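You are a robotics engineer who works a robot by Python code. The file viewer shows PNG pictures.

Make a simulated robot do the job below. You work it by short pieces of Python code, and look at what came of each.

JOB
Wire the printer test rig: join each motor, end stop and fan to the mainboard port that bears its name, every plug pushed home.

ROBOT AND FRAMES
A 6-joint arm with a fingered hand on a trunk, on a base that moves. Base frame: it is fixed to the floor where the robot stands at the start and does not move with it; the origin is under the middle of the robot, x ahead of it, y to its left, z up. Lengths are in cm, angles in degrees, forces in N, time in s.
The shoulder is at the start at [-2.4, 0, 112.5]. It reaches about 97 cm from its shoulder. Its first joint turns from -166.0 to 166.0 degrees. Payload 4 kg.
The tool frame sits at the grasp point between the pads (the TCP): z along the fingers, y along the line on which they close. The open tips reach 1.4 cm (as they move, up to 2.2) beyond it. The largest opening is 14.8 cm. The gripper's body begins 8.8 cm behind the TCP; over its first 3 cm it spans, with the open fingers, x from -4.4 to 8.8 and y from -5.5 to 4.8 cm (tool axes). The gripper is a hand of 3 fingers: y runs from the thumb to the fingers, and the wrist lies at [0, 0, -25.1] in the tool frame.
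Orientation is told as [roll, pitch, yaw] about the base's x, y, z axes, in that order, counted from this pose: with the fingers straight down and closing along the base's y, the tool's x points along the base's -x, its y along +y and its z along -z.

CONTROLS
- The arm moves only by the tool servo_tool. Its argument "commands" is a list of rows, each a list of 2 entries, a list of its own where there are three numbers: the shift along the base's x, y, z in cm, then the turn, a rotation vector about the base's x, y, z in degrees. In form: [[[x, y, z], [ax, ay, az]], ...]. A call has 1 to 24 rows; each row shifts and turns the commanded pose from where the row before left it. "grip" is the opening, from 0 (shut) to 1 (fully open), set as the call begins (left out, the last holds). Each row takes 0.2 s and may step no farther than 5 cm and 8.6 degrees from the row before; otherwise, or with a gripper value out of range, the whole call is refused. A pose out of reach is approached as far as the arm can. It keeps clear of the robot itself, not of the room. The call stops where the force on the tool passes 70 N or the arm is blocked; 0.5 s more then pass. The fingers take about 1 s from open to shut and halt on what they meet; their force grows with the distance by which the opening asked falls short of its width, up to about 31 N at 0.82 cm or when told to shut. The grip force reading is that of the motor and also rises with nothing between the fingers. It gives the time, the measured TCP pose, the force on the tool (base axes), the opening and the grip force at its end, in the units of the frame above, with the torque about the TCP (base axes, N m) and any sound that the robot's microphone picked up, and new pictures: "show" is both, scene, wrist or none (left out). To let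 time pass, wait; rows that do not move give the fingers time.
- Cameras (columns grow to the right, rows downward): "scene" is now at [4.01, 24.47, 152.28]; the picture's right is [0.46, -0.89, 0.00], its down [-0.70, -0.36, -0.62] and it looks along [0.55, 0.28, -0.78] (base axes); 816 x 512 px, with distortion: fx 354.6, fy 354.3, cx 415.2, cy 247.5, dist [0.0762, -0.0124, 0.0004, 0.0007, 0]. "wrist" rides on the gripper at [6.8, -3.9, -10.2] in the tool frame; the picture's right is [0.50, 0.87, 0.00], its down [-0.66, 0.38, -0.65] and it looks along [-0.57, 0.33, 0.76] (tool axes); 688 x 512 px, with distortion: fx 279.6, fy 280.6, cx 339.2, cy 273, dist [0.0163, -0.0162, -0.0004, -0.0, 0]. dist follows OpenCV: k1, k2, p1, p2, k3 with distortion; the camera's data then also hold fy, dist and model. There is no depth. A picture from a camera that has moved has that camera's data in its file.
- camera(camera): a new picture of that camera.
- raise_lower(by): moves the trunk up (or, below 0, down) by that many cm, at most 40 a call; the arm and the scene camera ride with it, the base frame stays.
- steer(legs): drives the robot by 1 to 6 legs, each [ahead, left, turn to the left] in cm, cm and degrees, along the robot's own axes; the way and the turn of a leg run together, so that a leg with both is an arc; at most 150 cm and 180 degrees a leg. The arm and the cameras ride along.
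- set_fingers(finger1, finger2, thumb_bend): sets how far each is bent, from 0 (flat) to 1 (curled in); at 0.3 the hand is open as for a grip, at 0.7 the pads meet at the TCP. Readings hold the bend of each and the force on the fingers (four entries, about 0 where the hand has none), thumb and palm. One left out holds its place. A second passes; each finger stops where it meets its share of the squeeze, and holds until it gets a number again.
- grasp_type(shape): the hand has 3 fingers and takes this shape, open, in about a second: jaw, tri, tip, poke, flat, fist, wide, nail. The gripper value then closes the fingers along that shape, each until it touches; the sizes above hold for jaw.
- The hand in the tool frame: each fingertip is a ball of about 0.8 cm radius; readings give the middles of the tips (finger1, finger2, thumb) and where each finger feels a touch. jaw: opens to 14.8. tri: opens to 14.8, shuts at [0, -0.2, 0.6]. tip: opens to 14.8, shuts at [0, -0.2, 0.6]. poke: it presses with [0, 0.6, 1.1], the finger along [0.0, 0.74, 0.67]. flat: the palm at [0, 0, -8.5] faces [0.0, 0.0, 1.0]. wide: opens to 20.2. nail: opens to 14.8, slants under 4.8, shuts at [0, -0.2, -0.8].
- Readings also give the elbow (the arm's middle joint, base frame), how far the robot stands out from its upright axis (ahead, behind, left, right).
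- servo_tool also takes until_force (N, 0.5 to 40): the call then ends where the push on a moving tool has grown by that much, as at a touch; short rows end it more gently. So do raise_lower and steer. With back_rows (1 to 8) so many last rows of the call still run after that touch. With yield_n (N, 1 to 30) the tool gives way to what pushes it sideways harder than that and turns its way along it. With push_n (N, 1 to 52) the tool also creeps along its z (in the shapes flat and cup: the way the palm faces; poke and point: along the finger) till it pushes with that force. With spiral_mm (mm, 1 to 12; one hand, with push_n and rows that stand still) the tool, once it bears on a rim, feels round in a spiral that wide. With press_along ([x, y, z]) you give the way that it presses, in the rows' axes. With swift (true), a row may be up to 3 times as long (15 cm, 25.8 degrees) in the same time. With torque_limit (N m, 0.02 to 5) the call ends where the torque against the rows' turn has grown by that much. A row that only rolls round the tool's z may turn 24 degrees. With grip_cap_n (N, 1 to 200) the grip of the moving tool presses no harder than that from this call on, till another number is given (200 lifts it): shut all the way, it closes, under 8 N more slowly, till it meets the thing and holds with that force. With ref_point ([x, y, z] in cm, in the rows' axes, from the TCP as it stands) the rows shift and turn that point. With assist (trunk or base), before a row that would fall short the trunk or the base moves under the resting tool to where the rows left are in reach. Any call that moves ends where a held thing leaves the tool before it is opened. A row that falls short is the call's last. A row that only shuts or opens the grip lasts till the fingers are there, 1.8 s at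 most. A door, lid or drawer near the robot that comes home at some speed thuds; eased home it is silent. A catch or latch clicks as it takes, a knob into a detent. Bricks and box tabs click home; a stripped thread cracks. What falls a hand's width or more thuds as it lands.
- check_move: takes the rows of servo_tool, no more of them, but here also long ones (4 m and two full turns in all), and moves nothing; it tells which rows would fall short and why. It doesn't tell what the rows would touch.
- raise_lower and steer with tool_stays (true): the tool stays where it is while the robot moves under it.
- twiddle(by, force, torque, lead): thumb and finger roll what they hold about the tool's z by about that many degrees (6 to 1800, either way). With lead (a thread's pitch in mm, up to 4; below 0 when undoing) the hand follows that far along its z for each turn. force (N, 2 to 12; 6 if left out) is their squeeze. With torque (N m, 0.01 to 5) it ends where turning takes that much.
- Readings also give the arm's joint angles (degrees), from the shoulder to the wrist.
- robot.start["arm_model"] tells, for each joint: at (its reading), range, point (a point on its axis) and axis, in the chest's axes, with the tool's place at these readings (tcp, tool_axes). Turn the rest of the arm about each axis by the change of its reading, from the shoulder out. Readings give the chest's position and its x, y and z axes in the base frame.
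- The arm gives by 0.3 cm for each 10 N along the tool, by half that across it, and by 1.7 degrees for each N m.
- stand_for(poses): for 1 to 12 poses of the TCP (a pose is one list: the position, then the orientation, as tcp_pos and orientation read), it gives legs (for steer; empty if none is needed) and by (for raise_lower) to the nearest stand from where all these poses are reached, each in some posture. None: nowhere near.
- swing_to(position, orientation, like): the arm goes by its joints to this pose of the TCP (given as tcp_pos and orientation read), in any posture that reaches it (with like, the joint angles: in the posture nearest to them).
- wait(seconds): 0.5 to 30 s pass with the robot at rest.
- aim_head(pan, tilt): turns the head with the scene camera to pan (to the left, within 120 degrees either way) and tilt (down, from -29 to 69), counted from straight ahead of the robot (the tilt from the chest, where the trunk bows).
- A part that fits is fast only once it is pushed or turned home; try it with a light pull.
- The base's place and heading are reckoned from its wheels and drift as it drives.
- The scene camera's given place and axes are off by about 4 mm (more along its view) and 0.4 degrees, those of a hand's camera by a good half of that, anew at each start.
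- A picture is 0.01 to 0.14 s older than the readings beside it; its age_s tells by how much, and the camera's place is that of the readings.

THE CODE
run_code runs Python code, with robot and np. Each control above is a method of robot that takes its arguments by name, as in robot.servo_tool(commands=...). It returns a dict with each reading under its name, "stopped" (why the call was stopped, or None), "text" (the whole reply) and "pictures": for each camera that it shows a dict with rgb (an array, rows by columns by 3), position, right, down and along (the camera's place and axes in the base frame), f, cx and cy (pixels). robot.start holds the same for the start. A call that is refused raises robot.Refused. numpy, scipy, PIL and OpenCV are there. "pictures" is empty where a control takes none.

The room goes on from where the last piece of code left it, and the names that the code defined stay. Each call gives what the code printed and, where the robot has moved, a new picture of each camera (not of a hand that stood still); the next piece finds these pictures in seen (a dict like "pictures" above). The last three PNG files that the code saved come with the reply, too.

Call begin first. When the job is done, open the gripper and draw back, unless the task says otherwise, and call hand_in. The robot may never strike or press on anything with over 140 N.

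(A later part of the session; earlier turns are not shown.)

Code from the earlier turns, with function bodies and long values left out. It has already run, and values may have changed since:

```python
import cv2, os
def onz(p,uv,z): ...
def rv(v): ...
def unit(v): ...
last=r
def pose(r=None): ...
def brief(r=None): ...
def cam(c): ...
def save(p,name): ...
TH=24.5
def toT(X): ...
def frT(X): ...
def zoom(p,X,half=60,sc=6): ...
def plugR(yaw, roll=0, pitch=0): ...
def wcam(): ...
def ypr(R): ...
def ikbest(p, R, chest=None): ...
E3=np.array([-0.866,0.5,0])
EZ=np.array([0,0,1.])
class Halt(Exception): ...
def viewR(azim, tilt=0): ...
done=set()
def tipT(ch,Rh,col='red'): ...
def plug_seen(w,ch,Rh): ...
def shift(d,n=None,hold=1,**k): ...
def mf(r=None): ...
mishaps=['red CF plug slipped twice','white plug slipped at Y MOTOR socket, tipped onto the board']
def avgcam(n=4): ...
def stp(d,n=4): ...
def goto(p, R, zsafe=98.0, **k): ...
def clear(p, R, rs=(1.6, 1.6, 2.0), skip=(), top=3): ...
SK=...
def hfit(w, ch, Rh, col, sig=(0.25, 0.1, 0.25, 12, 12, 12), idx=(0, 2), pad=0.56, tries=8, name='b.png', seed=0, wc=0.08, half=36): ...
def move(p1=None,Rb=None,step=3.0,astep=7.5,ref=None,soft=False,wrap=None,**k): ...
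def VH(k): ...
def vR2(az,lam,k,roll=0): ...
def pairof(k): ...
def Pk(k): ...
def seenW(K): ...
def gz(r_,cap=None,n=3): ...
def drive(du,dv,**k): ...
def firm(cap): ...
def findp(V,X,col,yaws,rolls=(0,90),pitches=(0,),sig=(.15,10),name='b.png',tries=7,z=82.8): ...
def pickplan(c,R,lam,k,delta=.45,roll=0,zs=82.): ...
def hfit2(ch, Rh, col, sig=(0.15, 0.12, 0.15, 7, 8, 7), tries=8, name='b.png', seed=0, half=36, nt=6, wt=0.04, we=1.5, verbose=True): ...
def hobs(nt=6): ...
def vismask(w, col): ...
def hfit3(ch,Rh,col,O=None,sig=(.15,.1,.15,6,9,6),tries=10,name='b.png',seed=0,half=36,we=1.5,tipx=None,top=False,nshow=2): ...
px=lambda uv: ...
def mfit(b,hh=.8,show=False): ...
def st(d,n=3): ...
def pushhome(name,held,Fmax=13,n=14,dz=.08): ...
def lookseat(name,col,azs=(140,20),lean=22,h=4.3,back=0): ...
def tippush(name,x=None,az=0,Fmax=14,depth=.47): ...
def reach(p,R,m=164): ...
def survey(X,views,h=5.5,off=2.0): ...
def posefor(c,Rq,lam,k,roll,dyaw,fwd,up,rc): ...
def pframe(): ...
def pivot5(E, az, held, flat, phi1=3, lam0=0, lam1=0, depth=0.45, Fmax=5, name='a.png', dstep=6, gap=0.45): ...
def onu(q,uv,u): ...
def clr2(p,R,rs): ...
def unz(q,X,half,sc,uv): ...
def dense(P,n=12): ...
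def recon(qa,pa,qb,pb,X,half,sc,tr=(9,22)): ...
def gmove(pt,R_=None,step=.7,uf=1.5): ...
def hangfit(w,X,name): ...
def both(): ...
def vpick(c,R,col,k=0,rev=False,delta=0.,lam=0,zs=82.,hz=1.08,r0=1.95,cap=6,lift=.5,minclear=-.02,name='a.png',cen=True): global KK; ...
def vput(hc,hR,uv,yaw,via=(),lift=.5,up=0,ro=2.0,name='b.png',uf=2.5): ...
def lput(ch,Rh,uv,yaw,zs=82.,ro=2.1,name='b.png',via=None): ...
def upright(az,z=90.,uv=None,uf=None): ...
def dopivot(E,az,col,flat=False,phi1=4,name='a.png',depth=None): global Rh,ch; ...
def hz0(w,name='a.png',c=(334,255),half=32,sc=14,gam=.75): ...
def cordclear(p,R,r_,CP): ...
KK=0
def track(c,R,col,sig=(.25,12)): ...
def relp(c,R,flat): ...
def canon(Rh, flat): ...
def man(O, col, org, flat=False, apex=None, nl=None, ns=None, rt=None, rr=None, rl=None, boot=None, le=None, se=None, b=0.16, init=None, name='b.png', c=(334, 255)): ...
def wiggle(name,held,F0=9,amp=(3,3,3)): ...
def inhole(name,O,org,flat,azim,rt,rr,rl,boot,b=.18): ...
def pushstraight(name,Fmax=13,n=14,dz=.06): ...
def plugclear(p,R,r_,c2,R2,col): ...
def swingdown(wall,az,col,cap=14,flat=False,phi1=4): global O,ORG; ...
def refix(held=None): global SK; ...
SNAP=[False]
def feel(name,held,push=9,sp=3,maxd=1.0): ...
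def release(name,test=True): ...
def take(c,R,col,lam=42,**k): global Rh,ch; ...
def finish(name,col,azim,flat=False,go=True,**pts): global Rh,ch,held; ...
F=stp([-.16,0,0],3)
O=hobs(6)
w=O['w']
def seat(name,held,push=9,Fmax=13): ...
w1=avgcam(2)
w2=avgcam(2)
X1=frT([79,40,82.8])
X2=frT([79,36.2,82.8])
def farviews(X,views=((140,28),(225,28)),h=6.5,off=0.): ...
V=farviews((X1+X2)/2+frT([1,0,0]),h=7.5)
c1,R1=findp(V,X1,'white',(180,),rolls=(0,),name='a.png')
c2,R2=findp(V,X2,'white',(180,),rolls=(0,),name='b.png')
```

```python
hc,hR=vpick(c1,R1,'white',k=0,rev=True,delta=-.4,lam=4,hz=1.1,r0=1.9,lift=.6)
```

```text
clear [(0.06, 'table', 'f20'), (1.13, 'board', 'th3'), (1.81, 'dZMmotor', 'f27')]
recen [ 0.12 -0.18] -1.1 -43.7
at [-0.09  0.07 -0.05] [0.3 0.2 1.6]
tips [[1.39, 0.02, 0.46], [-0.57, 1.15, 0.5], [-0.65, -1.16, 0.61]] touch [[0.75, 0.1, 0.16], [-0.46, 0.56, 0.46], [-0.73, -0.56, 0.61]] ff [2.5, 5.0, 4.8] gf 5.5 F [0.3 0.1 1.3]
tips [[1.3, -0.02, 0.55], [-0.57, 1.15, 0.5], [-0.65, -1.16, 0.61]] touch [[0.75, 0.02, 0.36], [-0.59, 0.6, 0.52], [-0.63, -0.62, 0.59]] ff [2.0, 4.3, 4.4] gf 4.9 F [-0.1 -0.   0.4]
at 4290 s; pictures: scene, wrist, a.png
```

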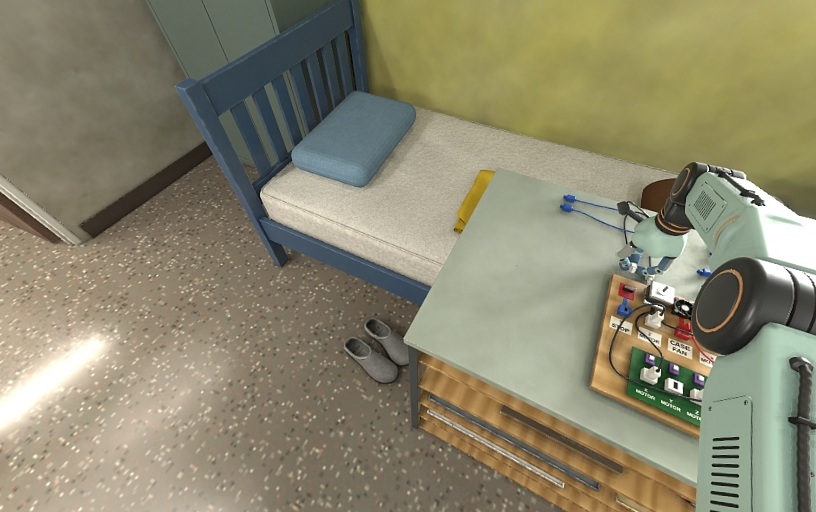

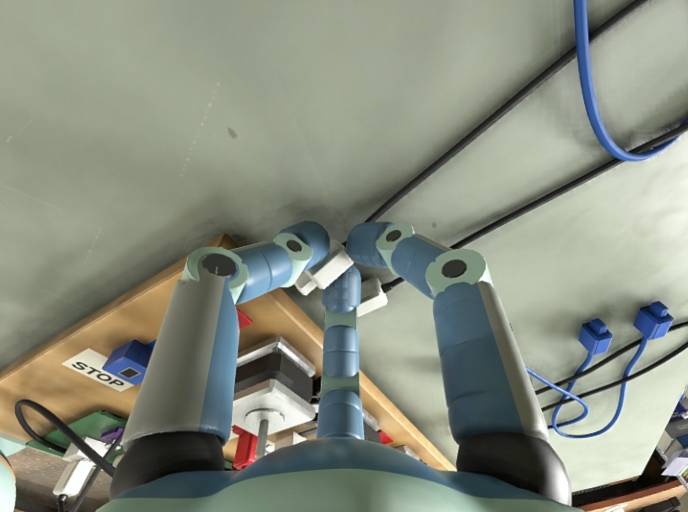

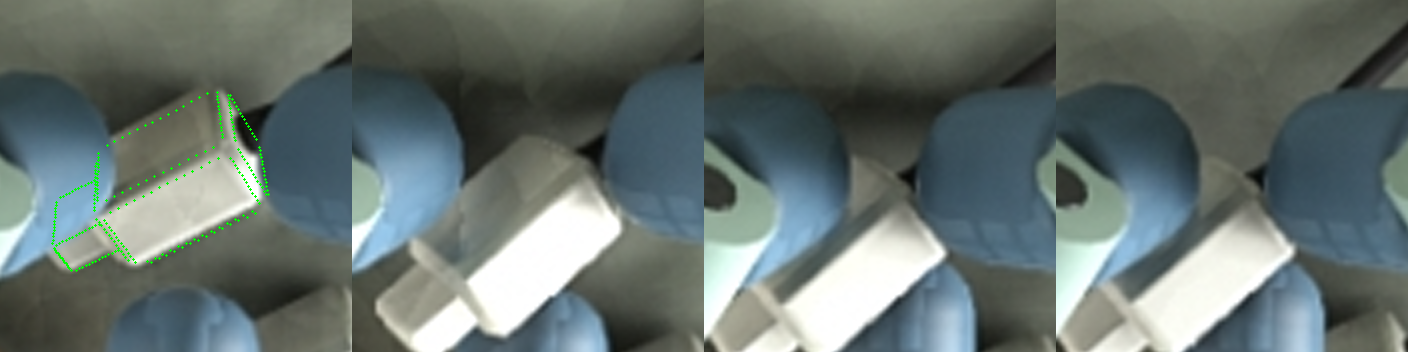

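```python
def vfit(hc,hR,col,pitch=18):
    Pc=Pk(KK);Q=rv(-hR[:,1]*pitch);c0=Pc+Q@(hc-Pc)
    c,R=hfit(avgcam(),c0,Q@hR,col,sig=(.2,.12,.2,6,12,6),idx=pairof(KK),pad=.6,name='c.png');print('in table',ypr(pose()[1]@R).round());return c,R
def carry(hc,pts,R_=None,z=None,uf=2.):
    p_,R0_=pose();z=z or (p_+R0_@hc)[2];R_=R0_ if R_ is None else R_
    for q in pts:
        if not move(frT([q[0],q[1],z])-R_@hc,R_,step=.8,astep=4,ref=hc,wrap=0,soft=True,until_force=uf): raise Halt('carry stopped %s'%last['stopped'])
ch,Rh=vfit(hc,hR,'white');shift([0,0,1.],n=2)
carry(ch,[(79,47),(76,52),(62,58)]);c1,R1=lput(ch,Rh,(55,61),180)
```

```text
-39.4 {'c': [-0.71, 0.03, 0.54], 'phi': -117.9, 'yaw': 1.4, 'roll': -0.8}
-37.2 {'c': [-0.69, 0.01, 0.56], 'phi': -112.9, 'yaw': 3.6, 'roll': 0.3}
-35.2 {'c': [-0.65, -0.01, 0.52], 'phi': -110.9, 'yaw': 4.6, 'roll': -0.5}
pinch in plug [[-0.08, 1.13, 0.09], [-0.12, -1.19, -0.01]]
in table [-179.  -24.    0.]
clear [(-0.24, 'table', 'f20'), (11.7, 'board', 'f27'), (17.04, 'pcb', 'f27')]
Traceback (most recent call last):
  File "code455", line 9, in <module>
    carry(ch,[(79,47),(76,52),(62,58)]);c1,R1=lput(ch,Rh,(55,61),180)
                                              ~~~~^^^^^^^^^^^^^^^^^^^
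  File "code410", line 4, in lput
    move(X+[0,0,z]-Rt@ch,Rt,step=.8,astep=4,ref=ch,wrap=0);shift(X+[0,0,.4]-seenW(ch),hold=3)
    ~~~~^^^^^^^^^^^^^^^^^^^^^^^^^^^^^^^^^^^^^^^^^^^^^^^^^^
  File "code302", line 13, in move
    raise Halt('infeasible %s'%why)
Halt: infeasible [('joint', 6, array([-29.,  34.,   0., 118., -95.,  15., 181.]))]
at 4308 s; pictures: scene, wrist, c.png
```

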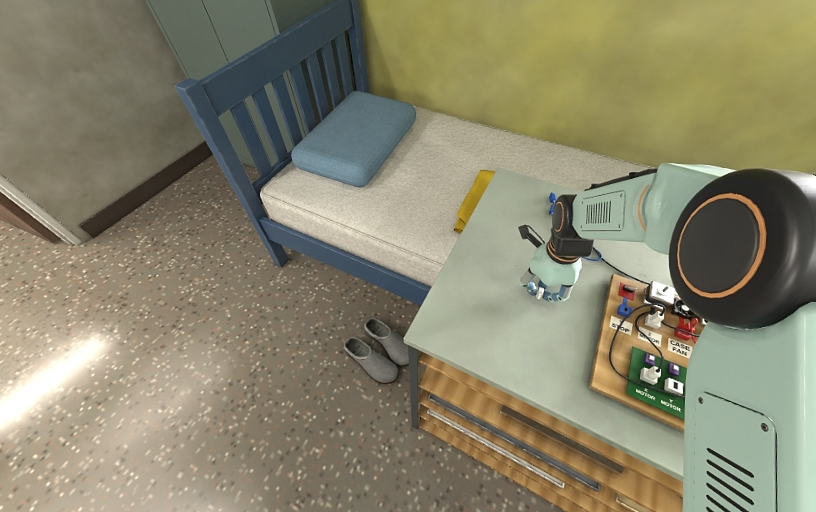

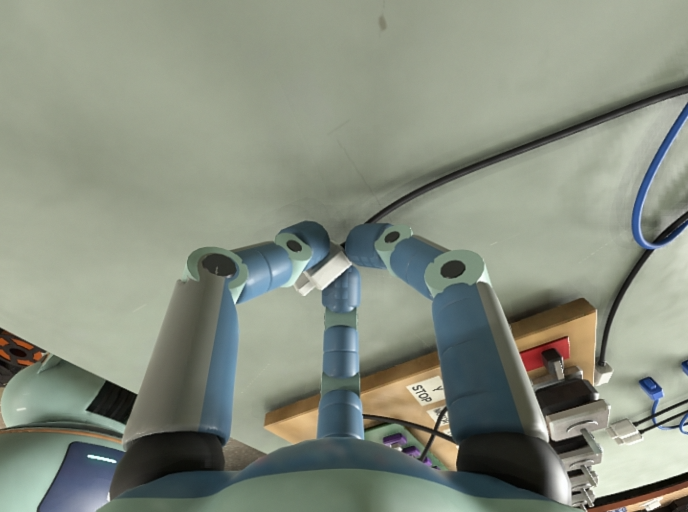

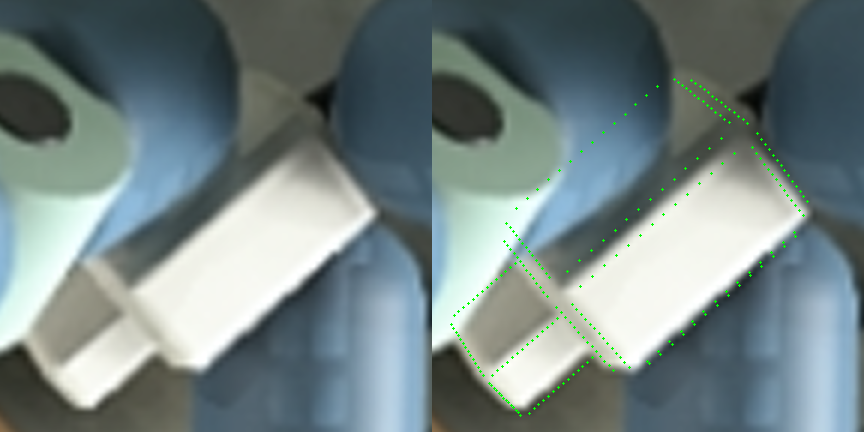

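```python
drive(-9,16,tool_stays=True);Rt=plugR(TH+180)@Rh.T;print(ikbest(frT([55,61,82.8])-Rt@ch,Rt))
def lput(ch,Rh,uv,yaw,zs=82.,ro=2.1,name='b.png',pitch=0):
    Rt=plugR(TH+yaw,0,pitch)@Rh.T;X=frT([uv[0],uv[1],zs+.8]);z=max((pose()[0]+pose()[1]@ch)[2]-X[2],1.2)
    print('clear',clear(X-Rt@ch,Rt,(1.5,)*3))
    if not move(X+[0,0,z]-Rt@ch,Rt,step=.8,astep=4,ref=ch,wrap=0,soft=True,until_force=2.): raise Halt('carry stopped %s'%last['stopped'])
    shift(X+[0,0,.45]-seenW(ch),hold=3)
    for i in range(9):
        F=stp([0,0,-.08],2)
        if F[2]>1.: break
    w=wcam();c,R=plug_seen(w,ch,Rh);print('down',i,F.round(1),toT(c).round(2),ypr(R).round());shift([0,0,.1]);g=[w]
    gz(ro,200,4);g.append(wcam());shift([0,0,2.5],n=5,hold=2);g.append(wcam())
    if name: save(np.hstack([zoom(q,c,55,4)[0] for q in g]),name)
    return c,R
c1,R1=lput(ch,Rh,(55,61),180,pitch=-8);shift([0,0,4])
```

```text
base [ 0.37 55.28] 24.5 None
(array([  -7.,   37.,    0.,  112., -143.,    6., -150.]), True)
clear [(-0.23, 'table', 'f20'), (11.8, 'board', 'f27'), (17.09, 'pcb', 'f27')]
down 2 [0.  0.4 2. ] [54.9  61.13 83.06] [-180.   -8.   -0.]
at 4324 s; pictures: scene, wrist, b.png
```

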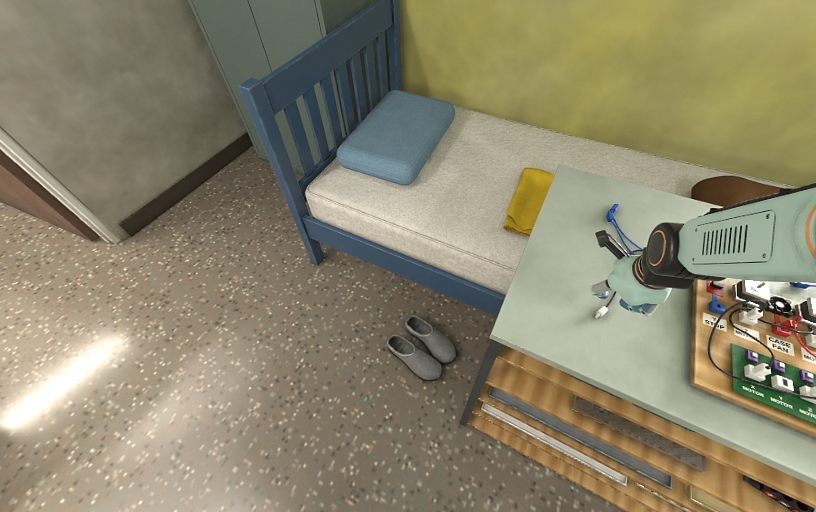

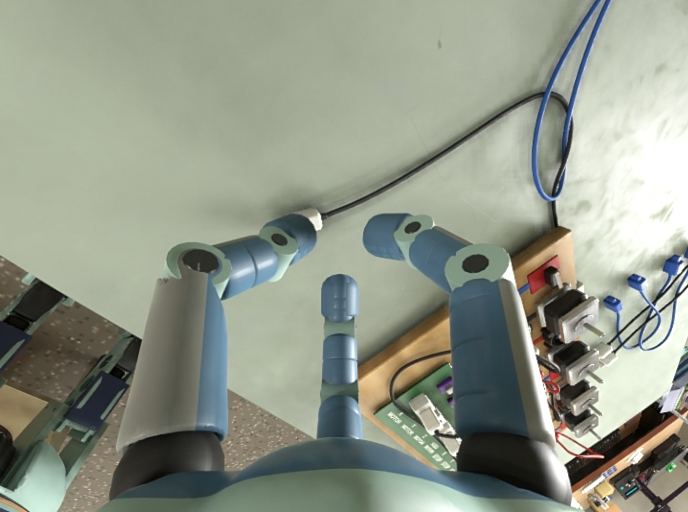

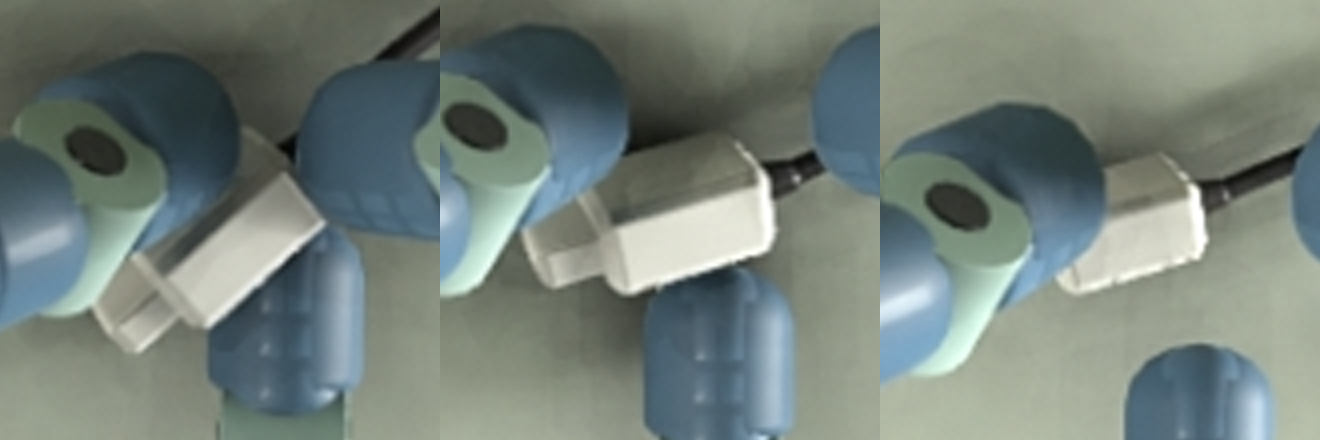

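```python
gz(3.5,200);move(frT([62,54,96]),viewR(120,5),step=3);drive(9,-8);move(frT([78,48,94]),viewR(170,15),step=3);w1=avgcam(3);move(frT([77,52,92]),viewR(110,15),step=3);w2=avgcam(3)
save(np.hstack([cv2.resize(q['rgb'][:330,130:560],None,fx=2,fy=2,interpolation=cv2.INTER_CUBIC) for q in (w1,w2)]),'a.png')
```

```text
base [ 8.87 47.24] 23.9 None
at 4334 s; pictures: scene, wrist, a.png
```

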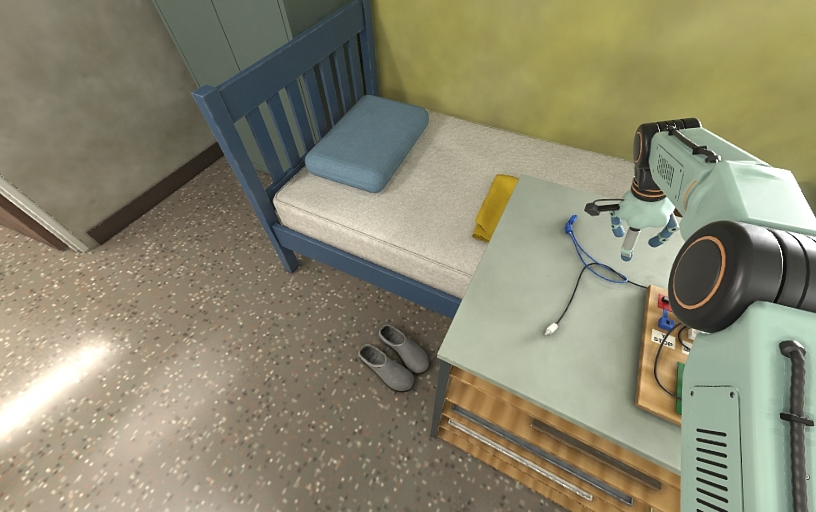

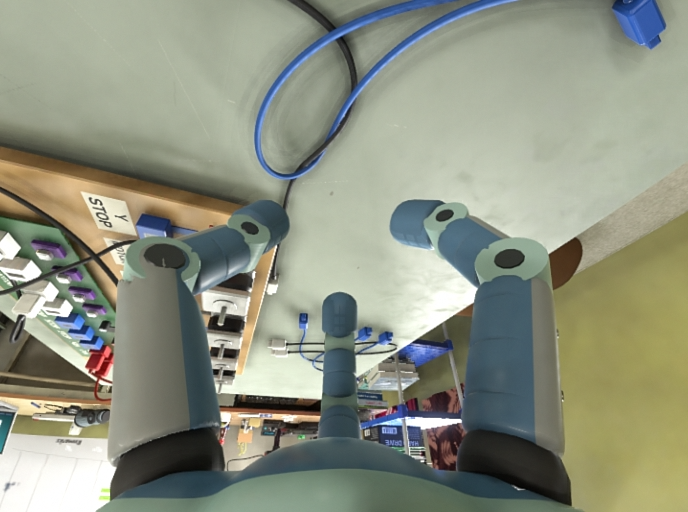

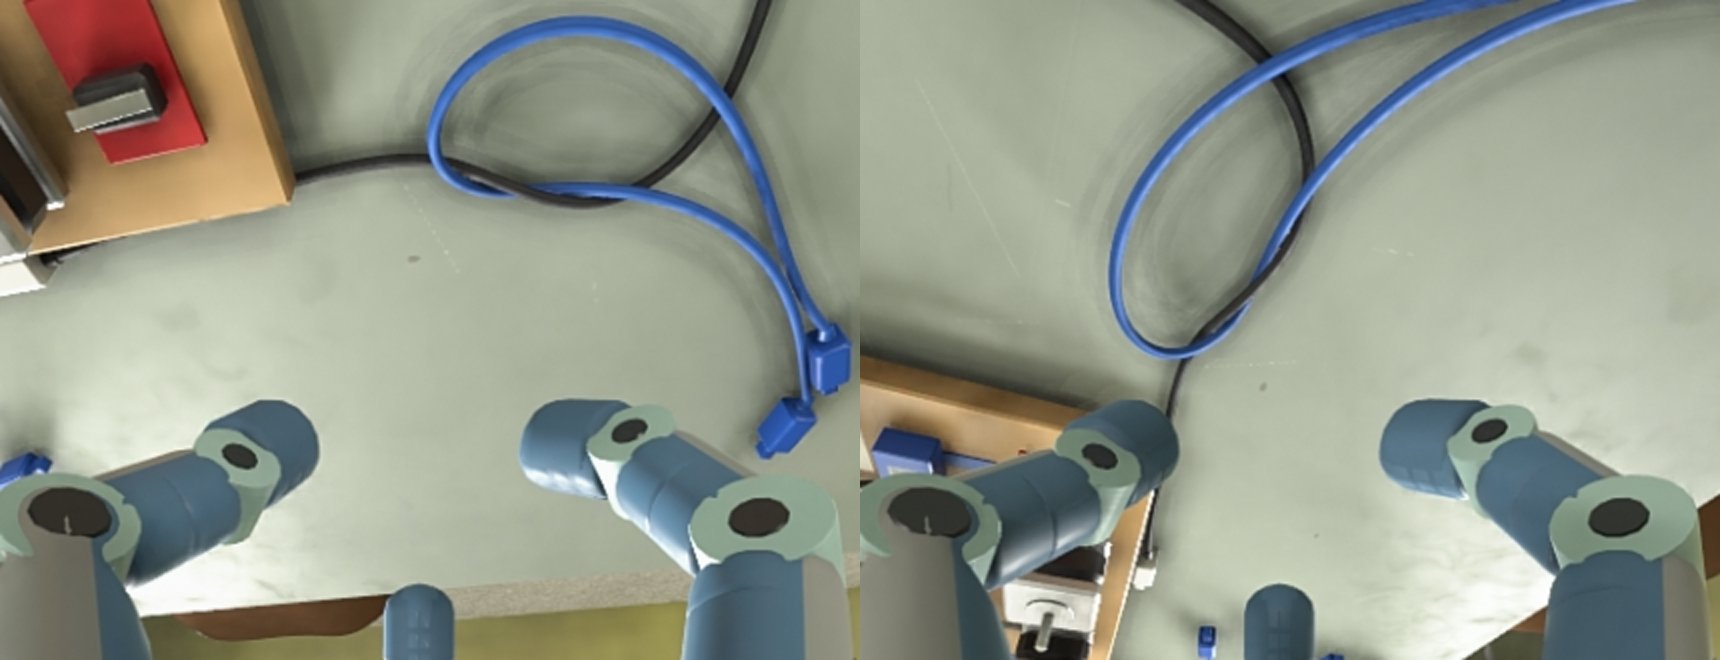

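```python
mishaps.append('moving a white lead dragged the blue lead lying across it by about 15 cm')
Xa=onz(w1,np.array([130+828/2,358/2]),82.8);Xb=onz(w1,np.array([130+783/2,425/2]),82.8);print(toT(Xa),toT(Xb),toT(onz(w2,np.array([130+(1143-860)/2,570/2]),82.8)))
drive(0,12);V=farviews((Xa+Xb)/2,views=((140,35),(220,35),(180,35)),h=6.5,off=1.)
ca,Ra_=findp(V,Xa,'blue',(0,20),rolls=(0,90),name='a.png');cb,Rb_=findp(V,Xb,'blue',(-30,),rolls=(0,90),name='b.png');save(np.hstack([zoom(q,(Xa+Xb)/2,90,3)[0] for q in V]),'c.png')
```

```text
[84.44 63.86 82.8 ] [88.07 63.38 82.8 ] [75.57 33.61 82.8 ]
base [ 8.75 59.71] 24.2 None
efit [(-210, [84.5, 63.66, 82.78], [21.0, -0.0, 0.0]), (-210, [84.49, 63.66, 82.78], [21.0, -0.0, 0.0]), (-208, [84.49, 63.66, 82.78], [21.0, 0.0, 1.0])]
efit [(-19, [87.58, 63.58, 82.81], [-24.0, 5.0, -3.0]), (-15, [87.37, 63.61, 82.79], [-20.0, -8.0, -4.0]), (-11, [87.4, 63.58, 82.83], [-27.0, 1.0, -12.0])]
at 4341 s; pictures: scene, wrist, a.png, b.png, c.png
```

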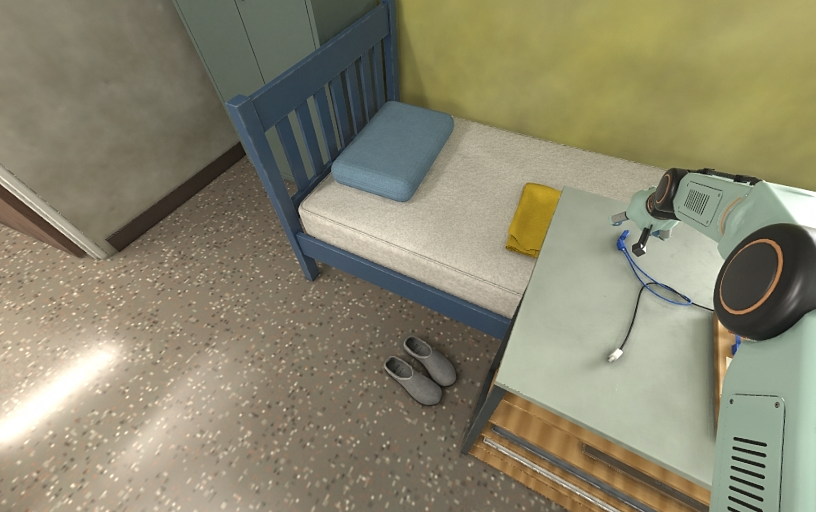

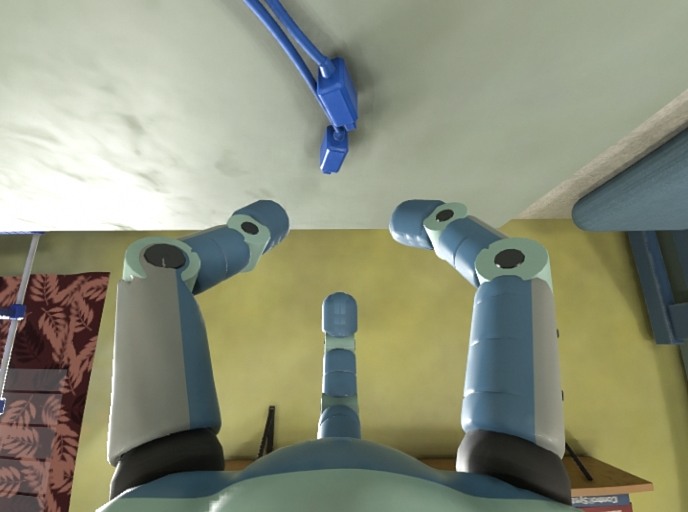

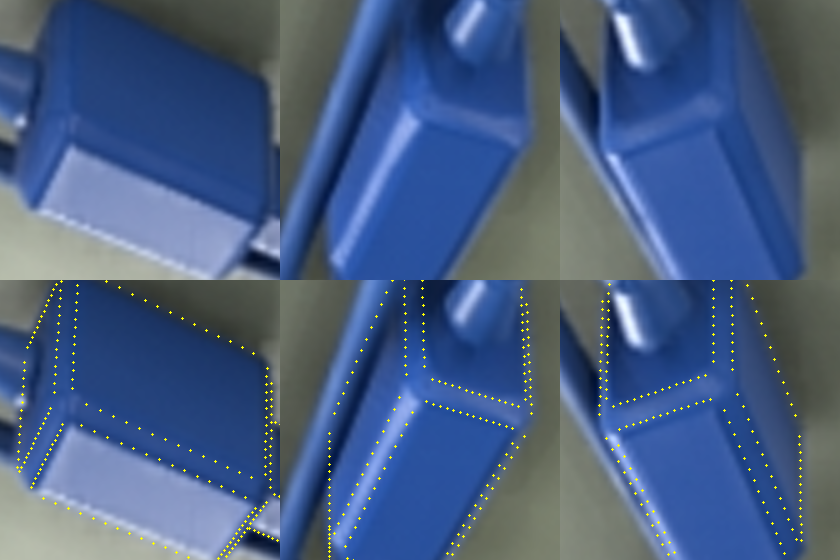

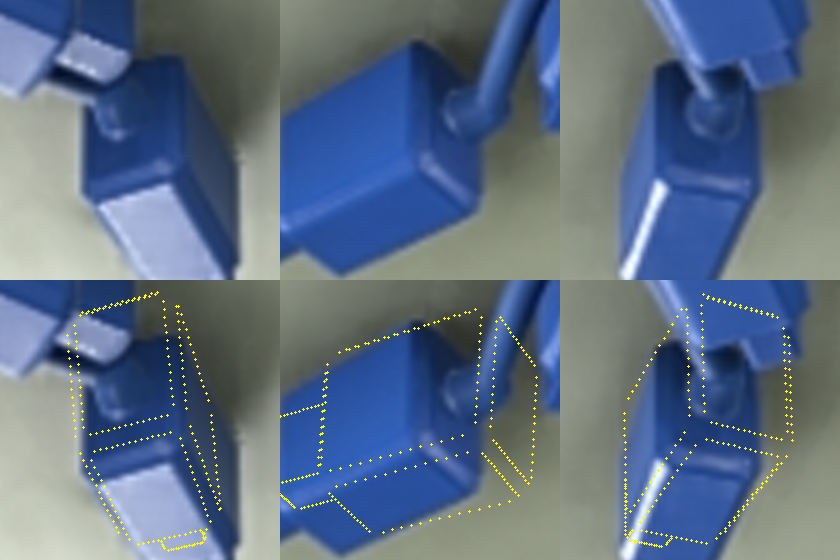

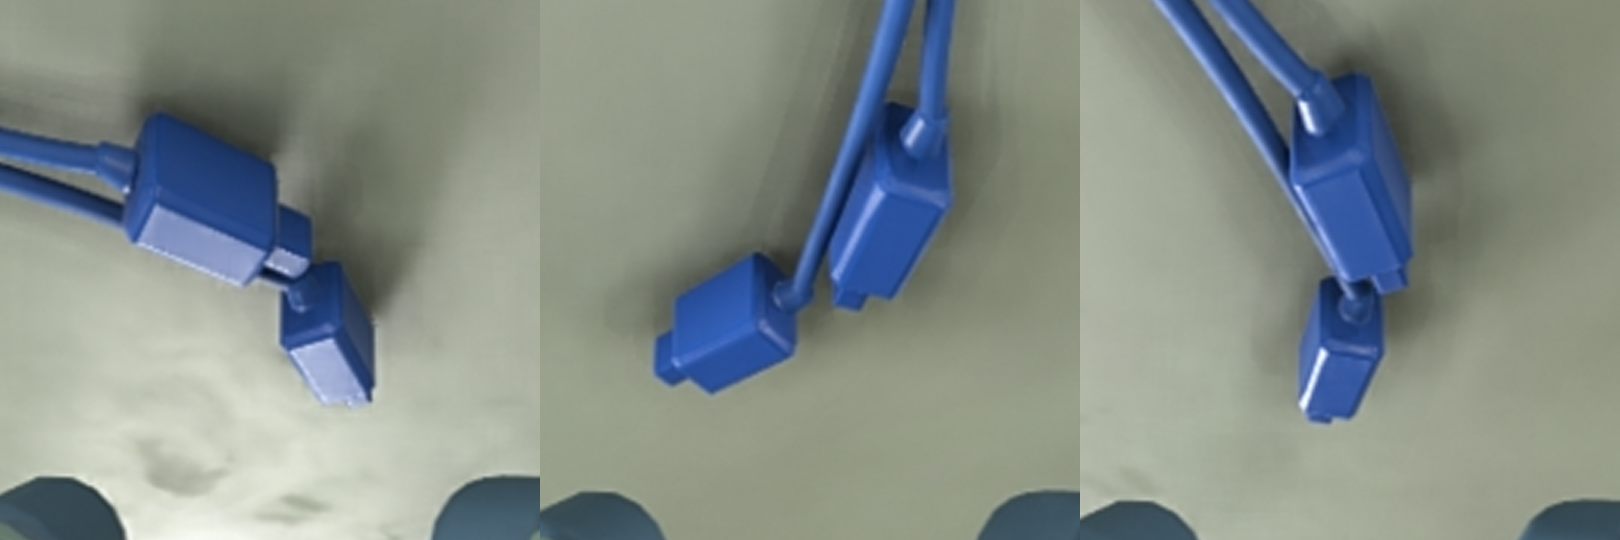

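```python
p_,R_=pickplan(ca,Ra_,42,0);print(ikbest(p_,R_),ikbest(p_+[0,0,4],R_),last['joint angles'])
cb=cb+frT([.65,-.15,0]);print(plugclear(p_,R_,2.15,cb,Rb_,'blue'))
take(ca,Ra_,'blue')
```

```text
(array([  2.,  57.,   0.,  72.,  76.,  16., -32.]), True) (array([  2.,  53.,   0.,  73.,  67.,  17., -23.]), True) [-3.9, 55.7, 0.0, 59.4, -5.9, 21.9, -51.7]
(0.95, 0)
clear [(0.2, 'table', 'f20'), (13.58, 'board', 'f210'), (15.03, 'dYSstop', 'body')]
recen [ 0.07 -0.1 ] -0.1 -37.8
height 1.05 tips [[1.48, -0.02, 0.65], [-0.74, 1.3, 0.62], [-0.72, -1.23, 0.58]] touch [None, None, [-0.63, -0.64, 0.62]] ff [0.0, 0.3, 0.4] gf 1.2 F [ 0.  -0.2  0. ]
tips [[1.14, 0.02, 0.36], [-0.53, 1.26, 0.56], [-0.57, -1.05, 0.58]] touch [[0.81, 0.47, 1.22], [-0.55, 0.72, 0.48], [-0.56, -0.66, 0.63]] ff [2.4, 3.9, 4.5] gf 4.9 F [-0.2  0.   0.3]
tips [[1.14, 0.02, 0.36], [-0.53, 1.26, 0.56], [-0.57, -1.05, 0.58]] touch [[0.84, 0.43, 1.22], [-0.58, 0.75, 0.5], [-0.62, -0.7, 0.64]] ff [2.3, 4.0, 4.3] gf 5.3 F [ 0.1 -0.2 -0.3]
-6.9 {'c': [-0.33, 0.11, 1.14], 'phi': 43.9, 'yaw': -1.3, 'roll': 0.6}
-6.1 {'c': [-0.36, 0.09, 1.18], 'phi': 44.7, 'yaw': -0.6, 'roll': 3.2}
-5.6 {'c': [-0.35, 0.09, 1.1], 'phi': 42.2, 'yaw': -1.6, 'roll': 1.3}
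pinch in plug [[-0.58, -1.14, 0.27], [-0.54, 1.17, 0.21]]
[ 0.56  0.24 43.87]
at 4360 s; pictures: scene, wrist, a.png, b.png
```

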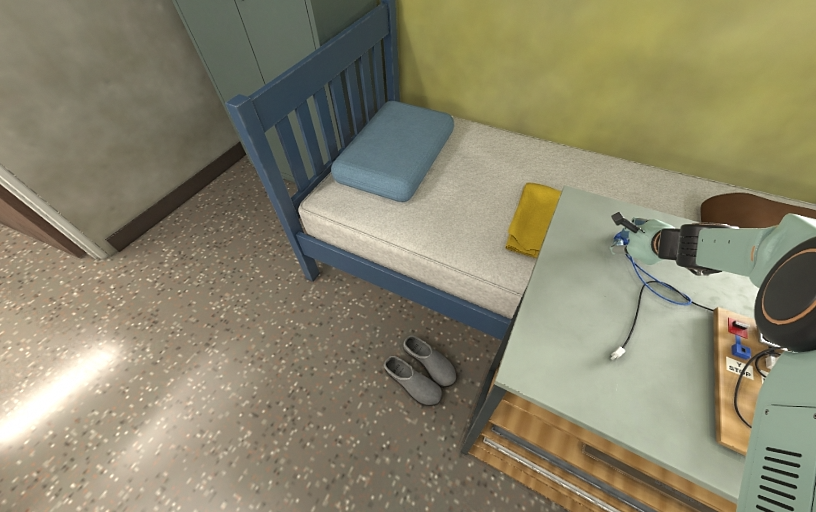

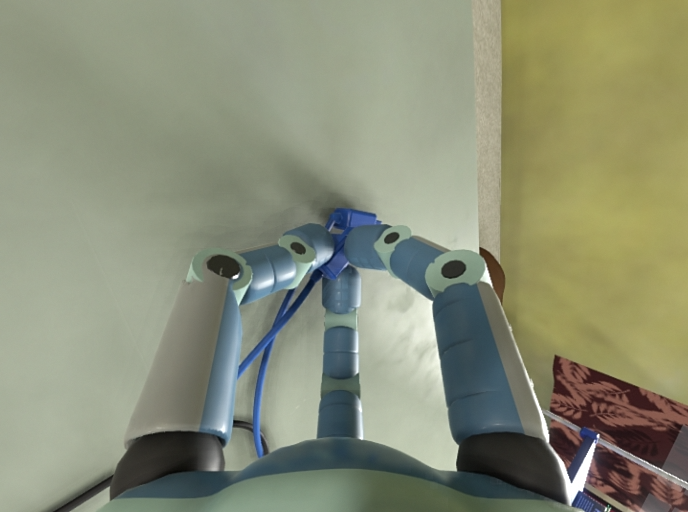

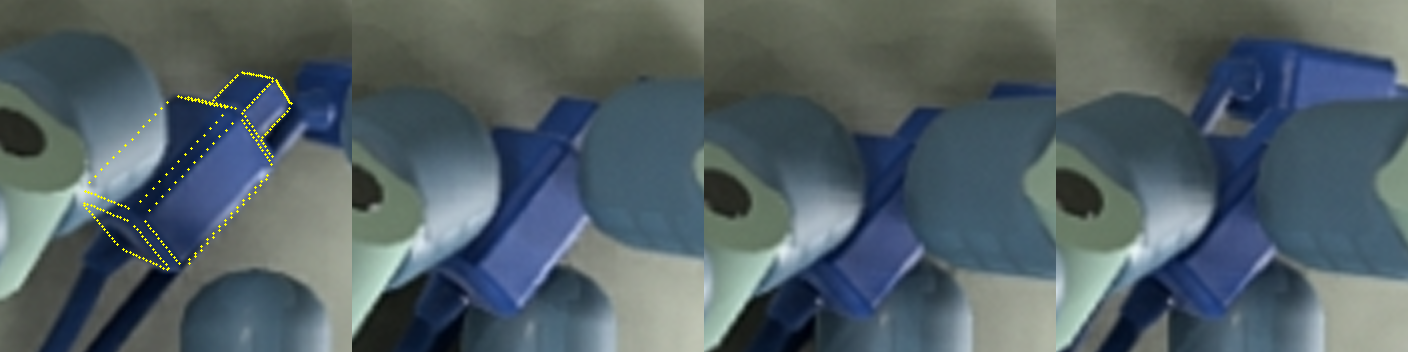

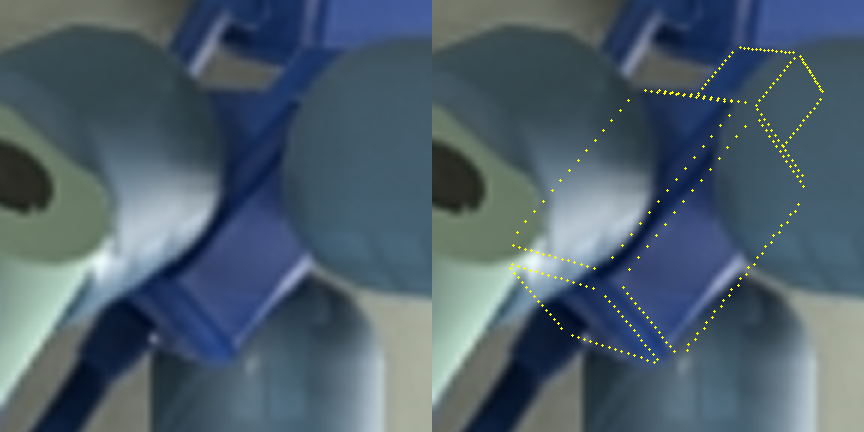

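```python
Rc=pose()[1];g=[];shift([0,0,2],n=3)
for q,z in (((84,58),90),((84,51),93),((86,45),92),((89,41),87)):
    carry(ch,[q],z=z);g.append(zoom(cam('scene'),frT([80,52,83]),85,2)[0])
save(np.hstack(g),'a.png');brief()
```

```text
t 4374.8 p [63.58, 73.97, 88.03] o [24.0, 35.5, -96.8] F [0.3, -0.4, -0.1] w 1.22 ff [2.0, 4.0, 0.0, 0.0, 4.4, 0.1] J [20.0, 71.0, 0.0, 34.0, 44.8, 42.5, -7.6]
at 4375 s; pictures: scene, wrist, a.png
```

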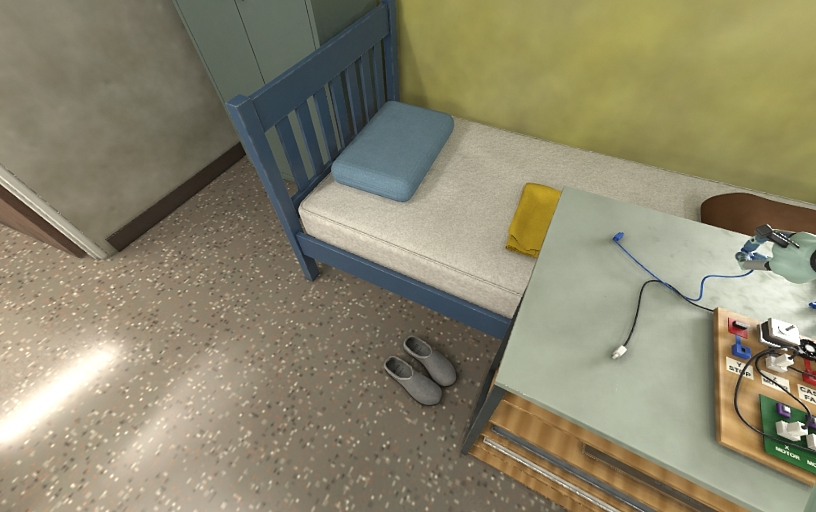

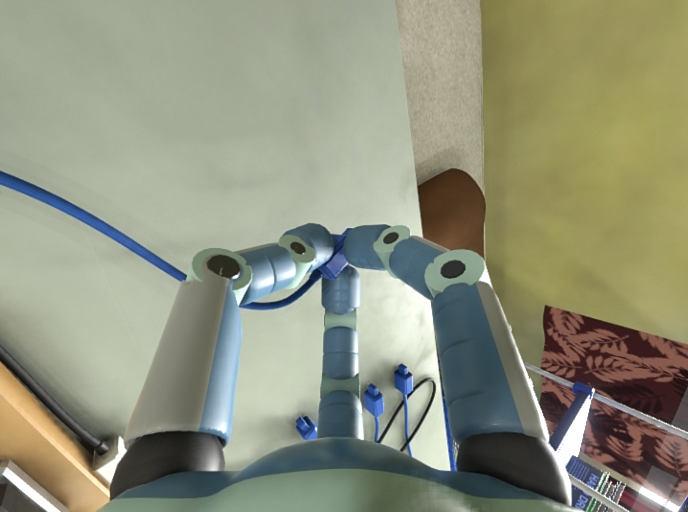

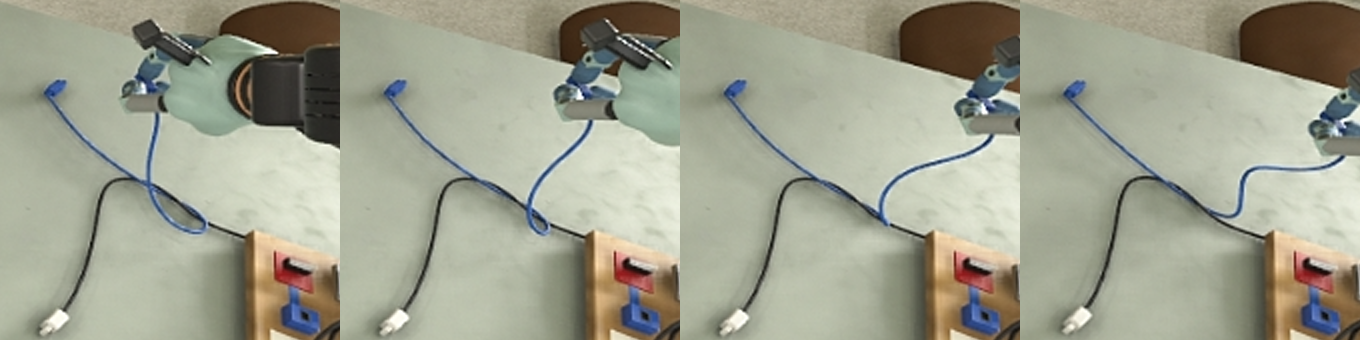

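```python
ca,Ra_=lput(ch,Rh,(88,42),21,name='a.png');shift([0,0,4]);gz(2.8,200)
Xb=frT([88,63.4,82.8]);V=farviews(Xb,views=((140,35),(215,35)),h=6.5,off=1.);cb,Rb_=findp(V,Xb,'blue',(-25,10),rolls=(0,90),name='b.png')
p_,R_=pickplan(cb,Rb_,42,0);print(ikbest(p_,R_),ikbest(p_+[0,0,4],R_))
```

```text
clear [(-0.09, 'table', 'th0'), (2.68, 'dZMmotor', 'body'), (3.01, 'dZMshaft', 'body')]
down 4 [ 0.3 -0.   2.3] [87.94 41.99 82.82] [21.  0.  0.]
efit [(-141, [86.91, 64.54, 82.8], [-26.0, -2.0, -0.0]), (-131, [86.9, 64.54, 82.81], [-23.0, 1.0, 1.0]), (-53, [86.52, 64.8, 82.79], [-28.0, 5.0, 1.0])]
(array([-11.,  64.,   0.,  57., -60.,  29., 144.]), True) (array([-11.,  59.,   0.,  59., -56.,  30., 140.]), True)
at 4393 s; pictures: scene, wrist, a.png, b.png
```

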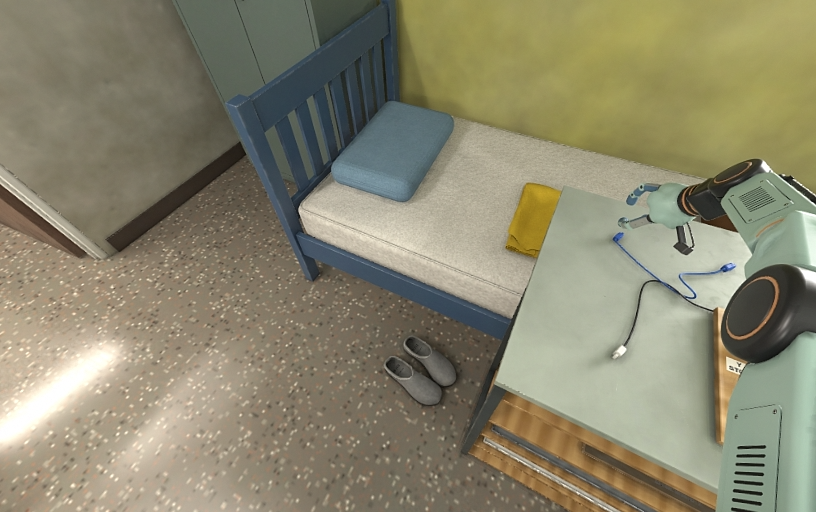

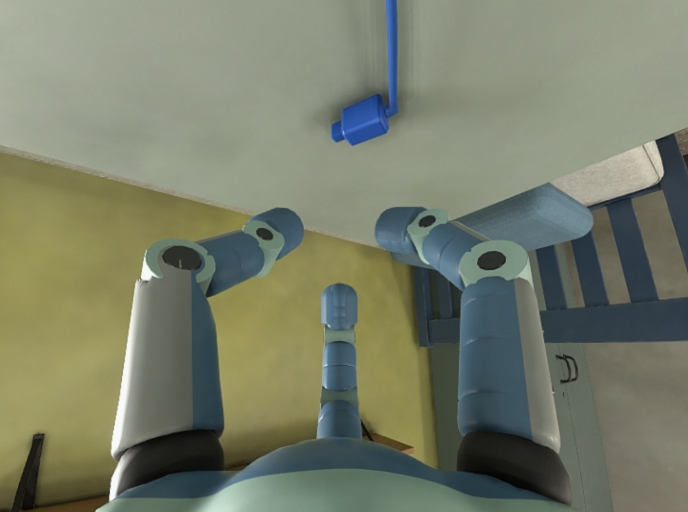

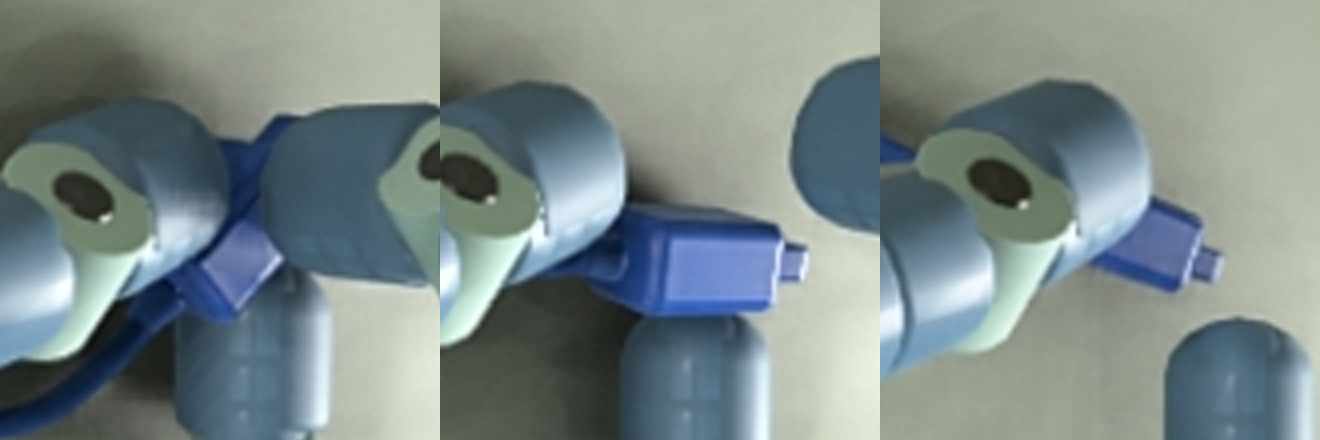

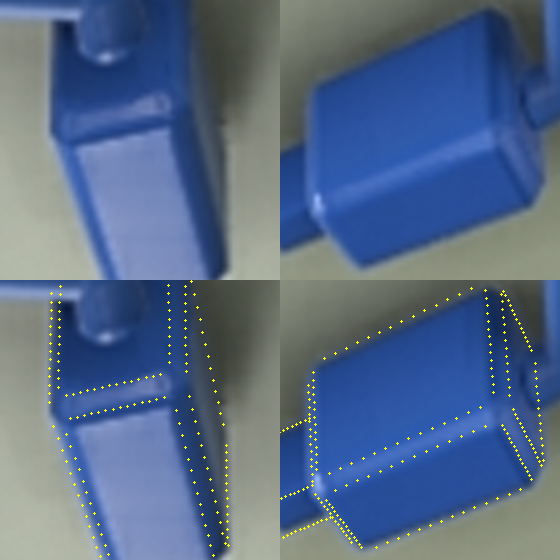

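```python
move(frT([80,55,94]),viewR(180,20),step=3);drive(.7,-12)
Rv=viewR(110,8);goto(frT([77.5,45,91]),Rv);w1=avgcam(3);Rv=viewR(60,3);goto(frT([76.5,43,92]),Rv);w2=avgcam(3)
save(np.hstack([cv2.resize(q['rgb'][:380,130:560],None,fx=2,fy=2,interpolation=cv2.INTER_CUBIC) for q in (w1,w2)]),'a.png')
```

```text
base [ 9.69 48.  ] 24.2 None
at 4401 s; pictures: scene, wrist, a.png
```

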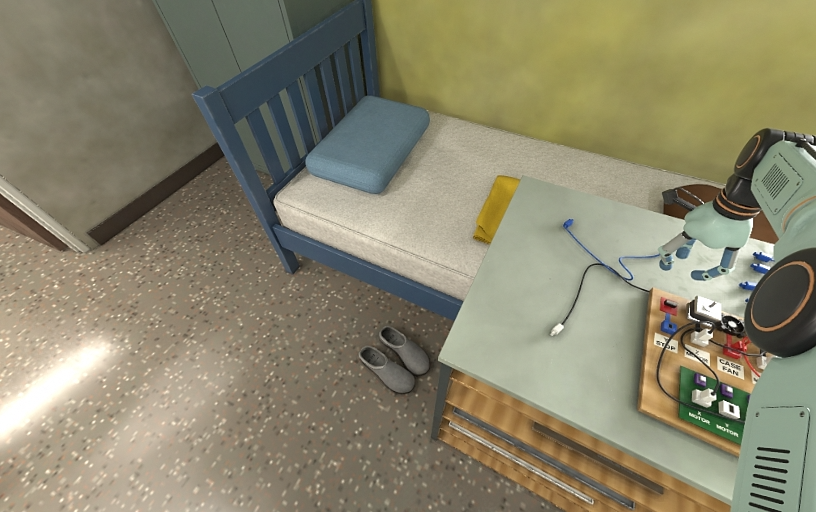

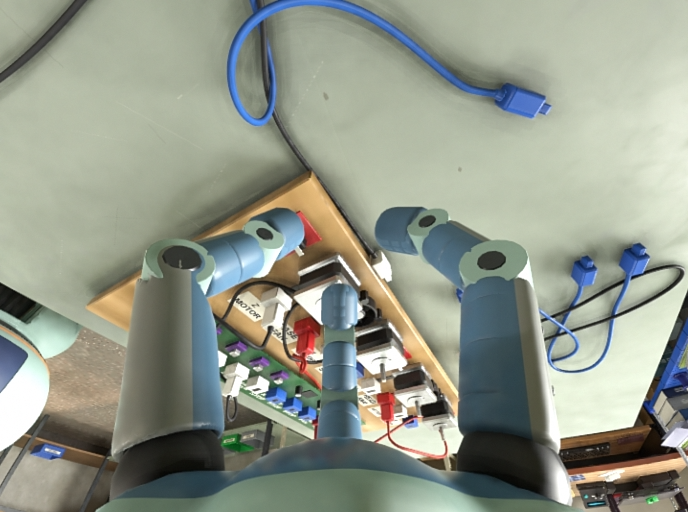

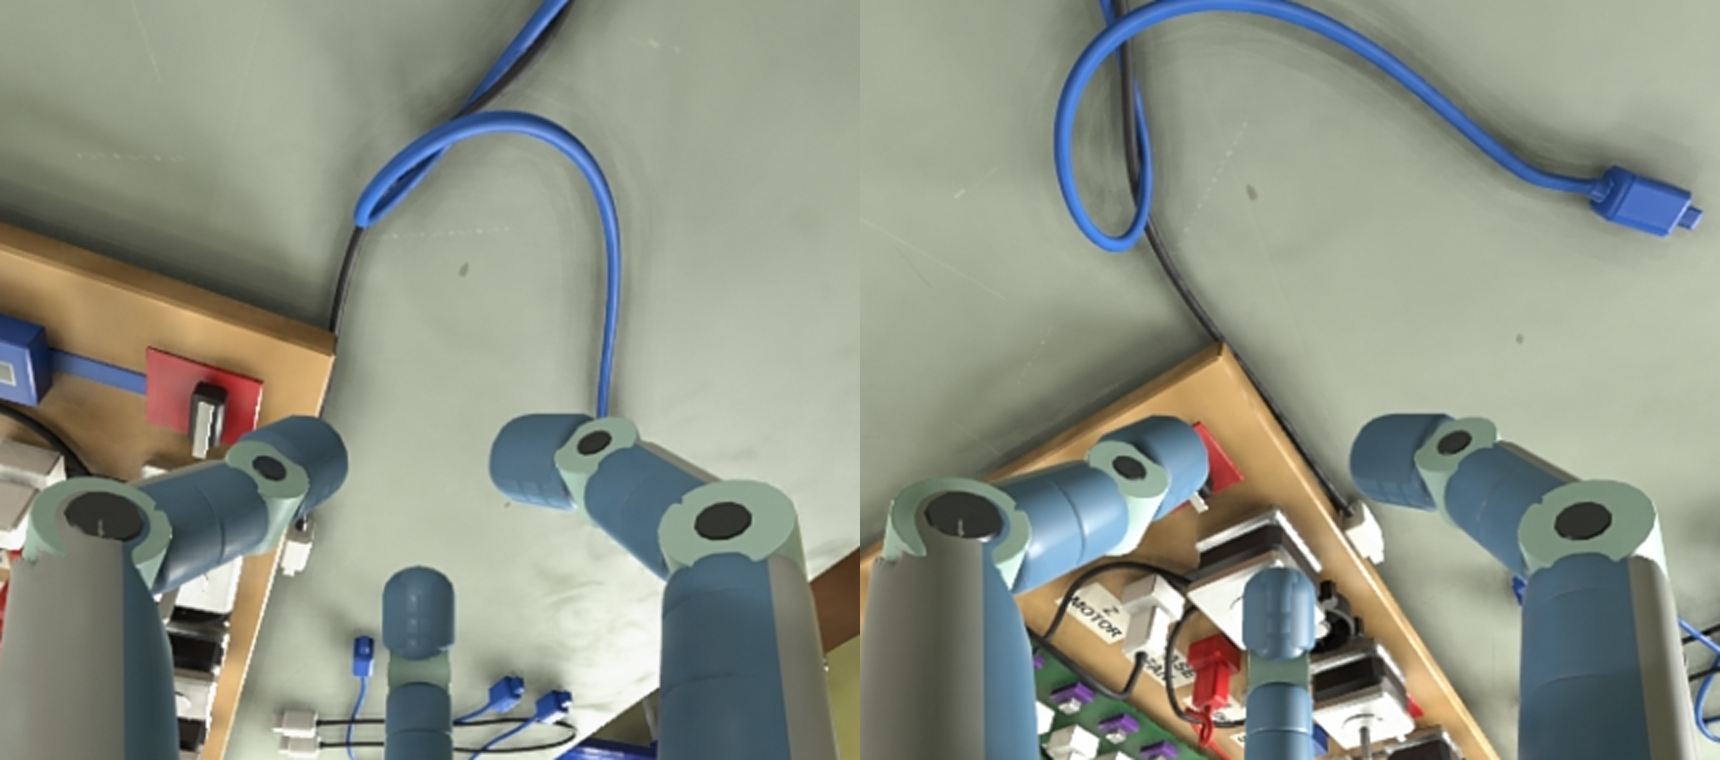

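```python
s=cam('scene');Xp=onz(s,np.array([597,264.]),82.2);print(toT(Xp))
Rv=viewR(170,0);goto(Xp+[0,0,9]+frT([1.5,0,0]),Rv);w1=avgcam(3);im,org=zoom(w1,Xp,110,4);save(im,'a.png')
```

```text
[77.46 55.97 82.2 ]
at 4405 s; pictures: scene, wrist, a.png
```

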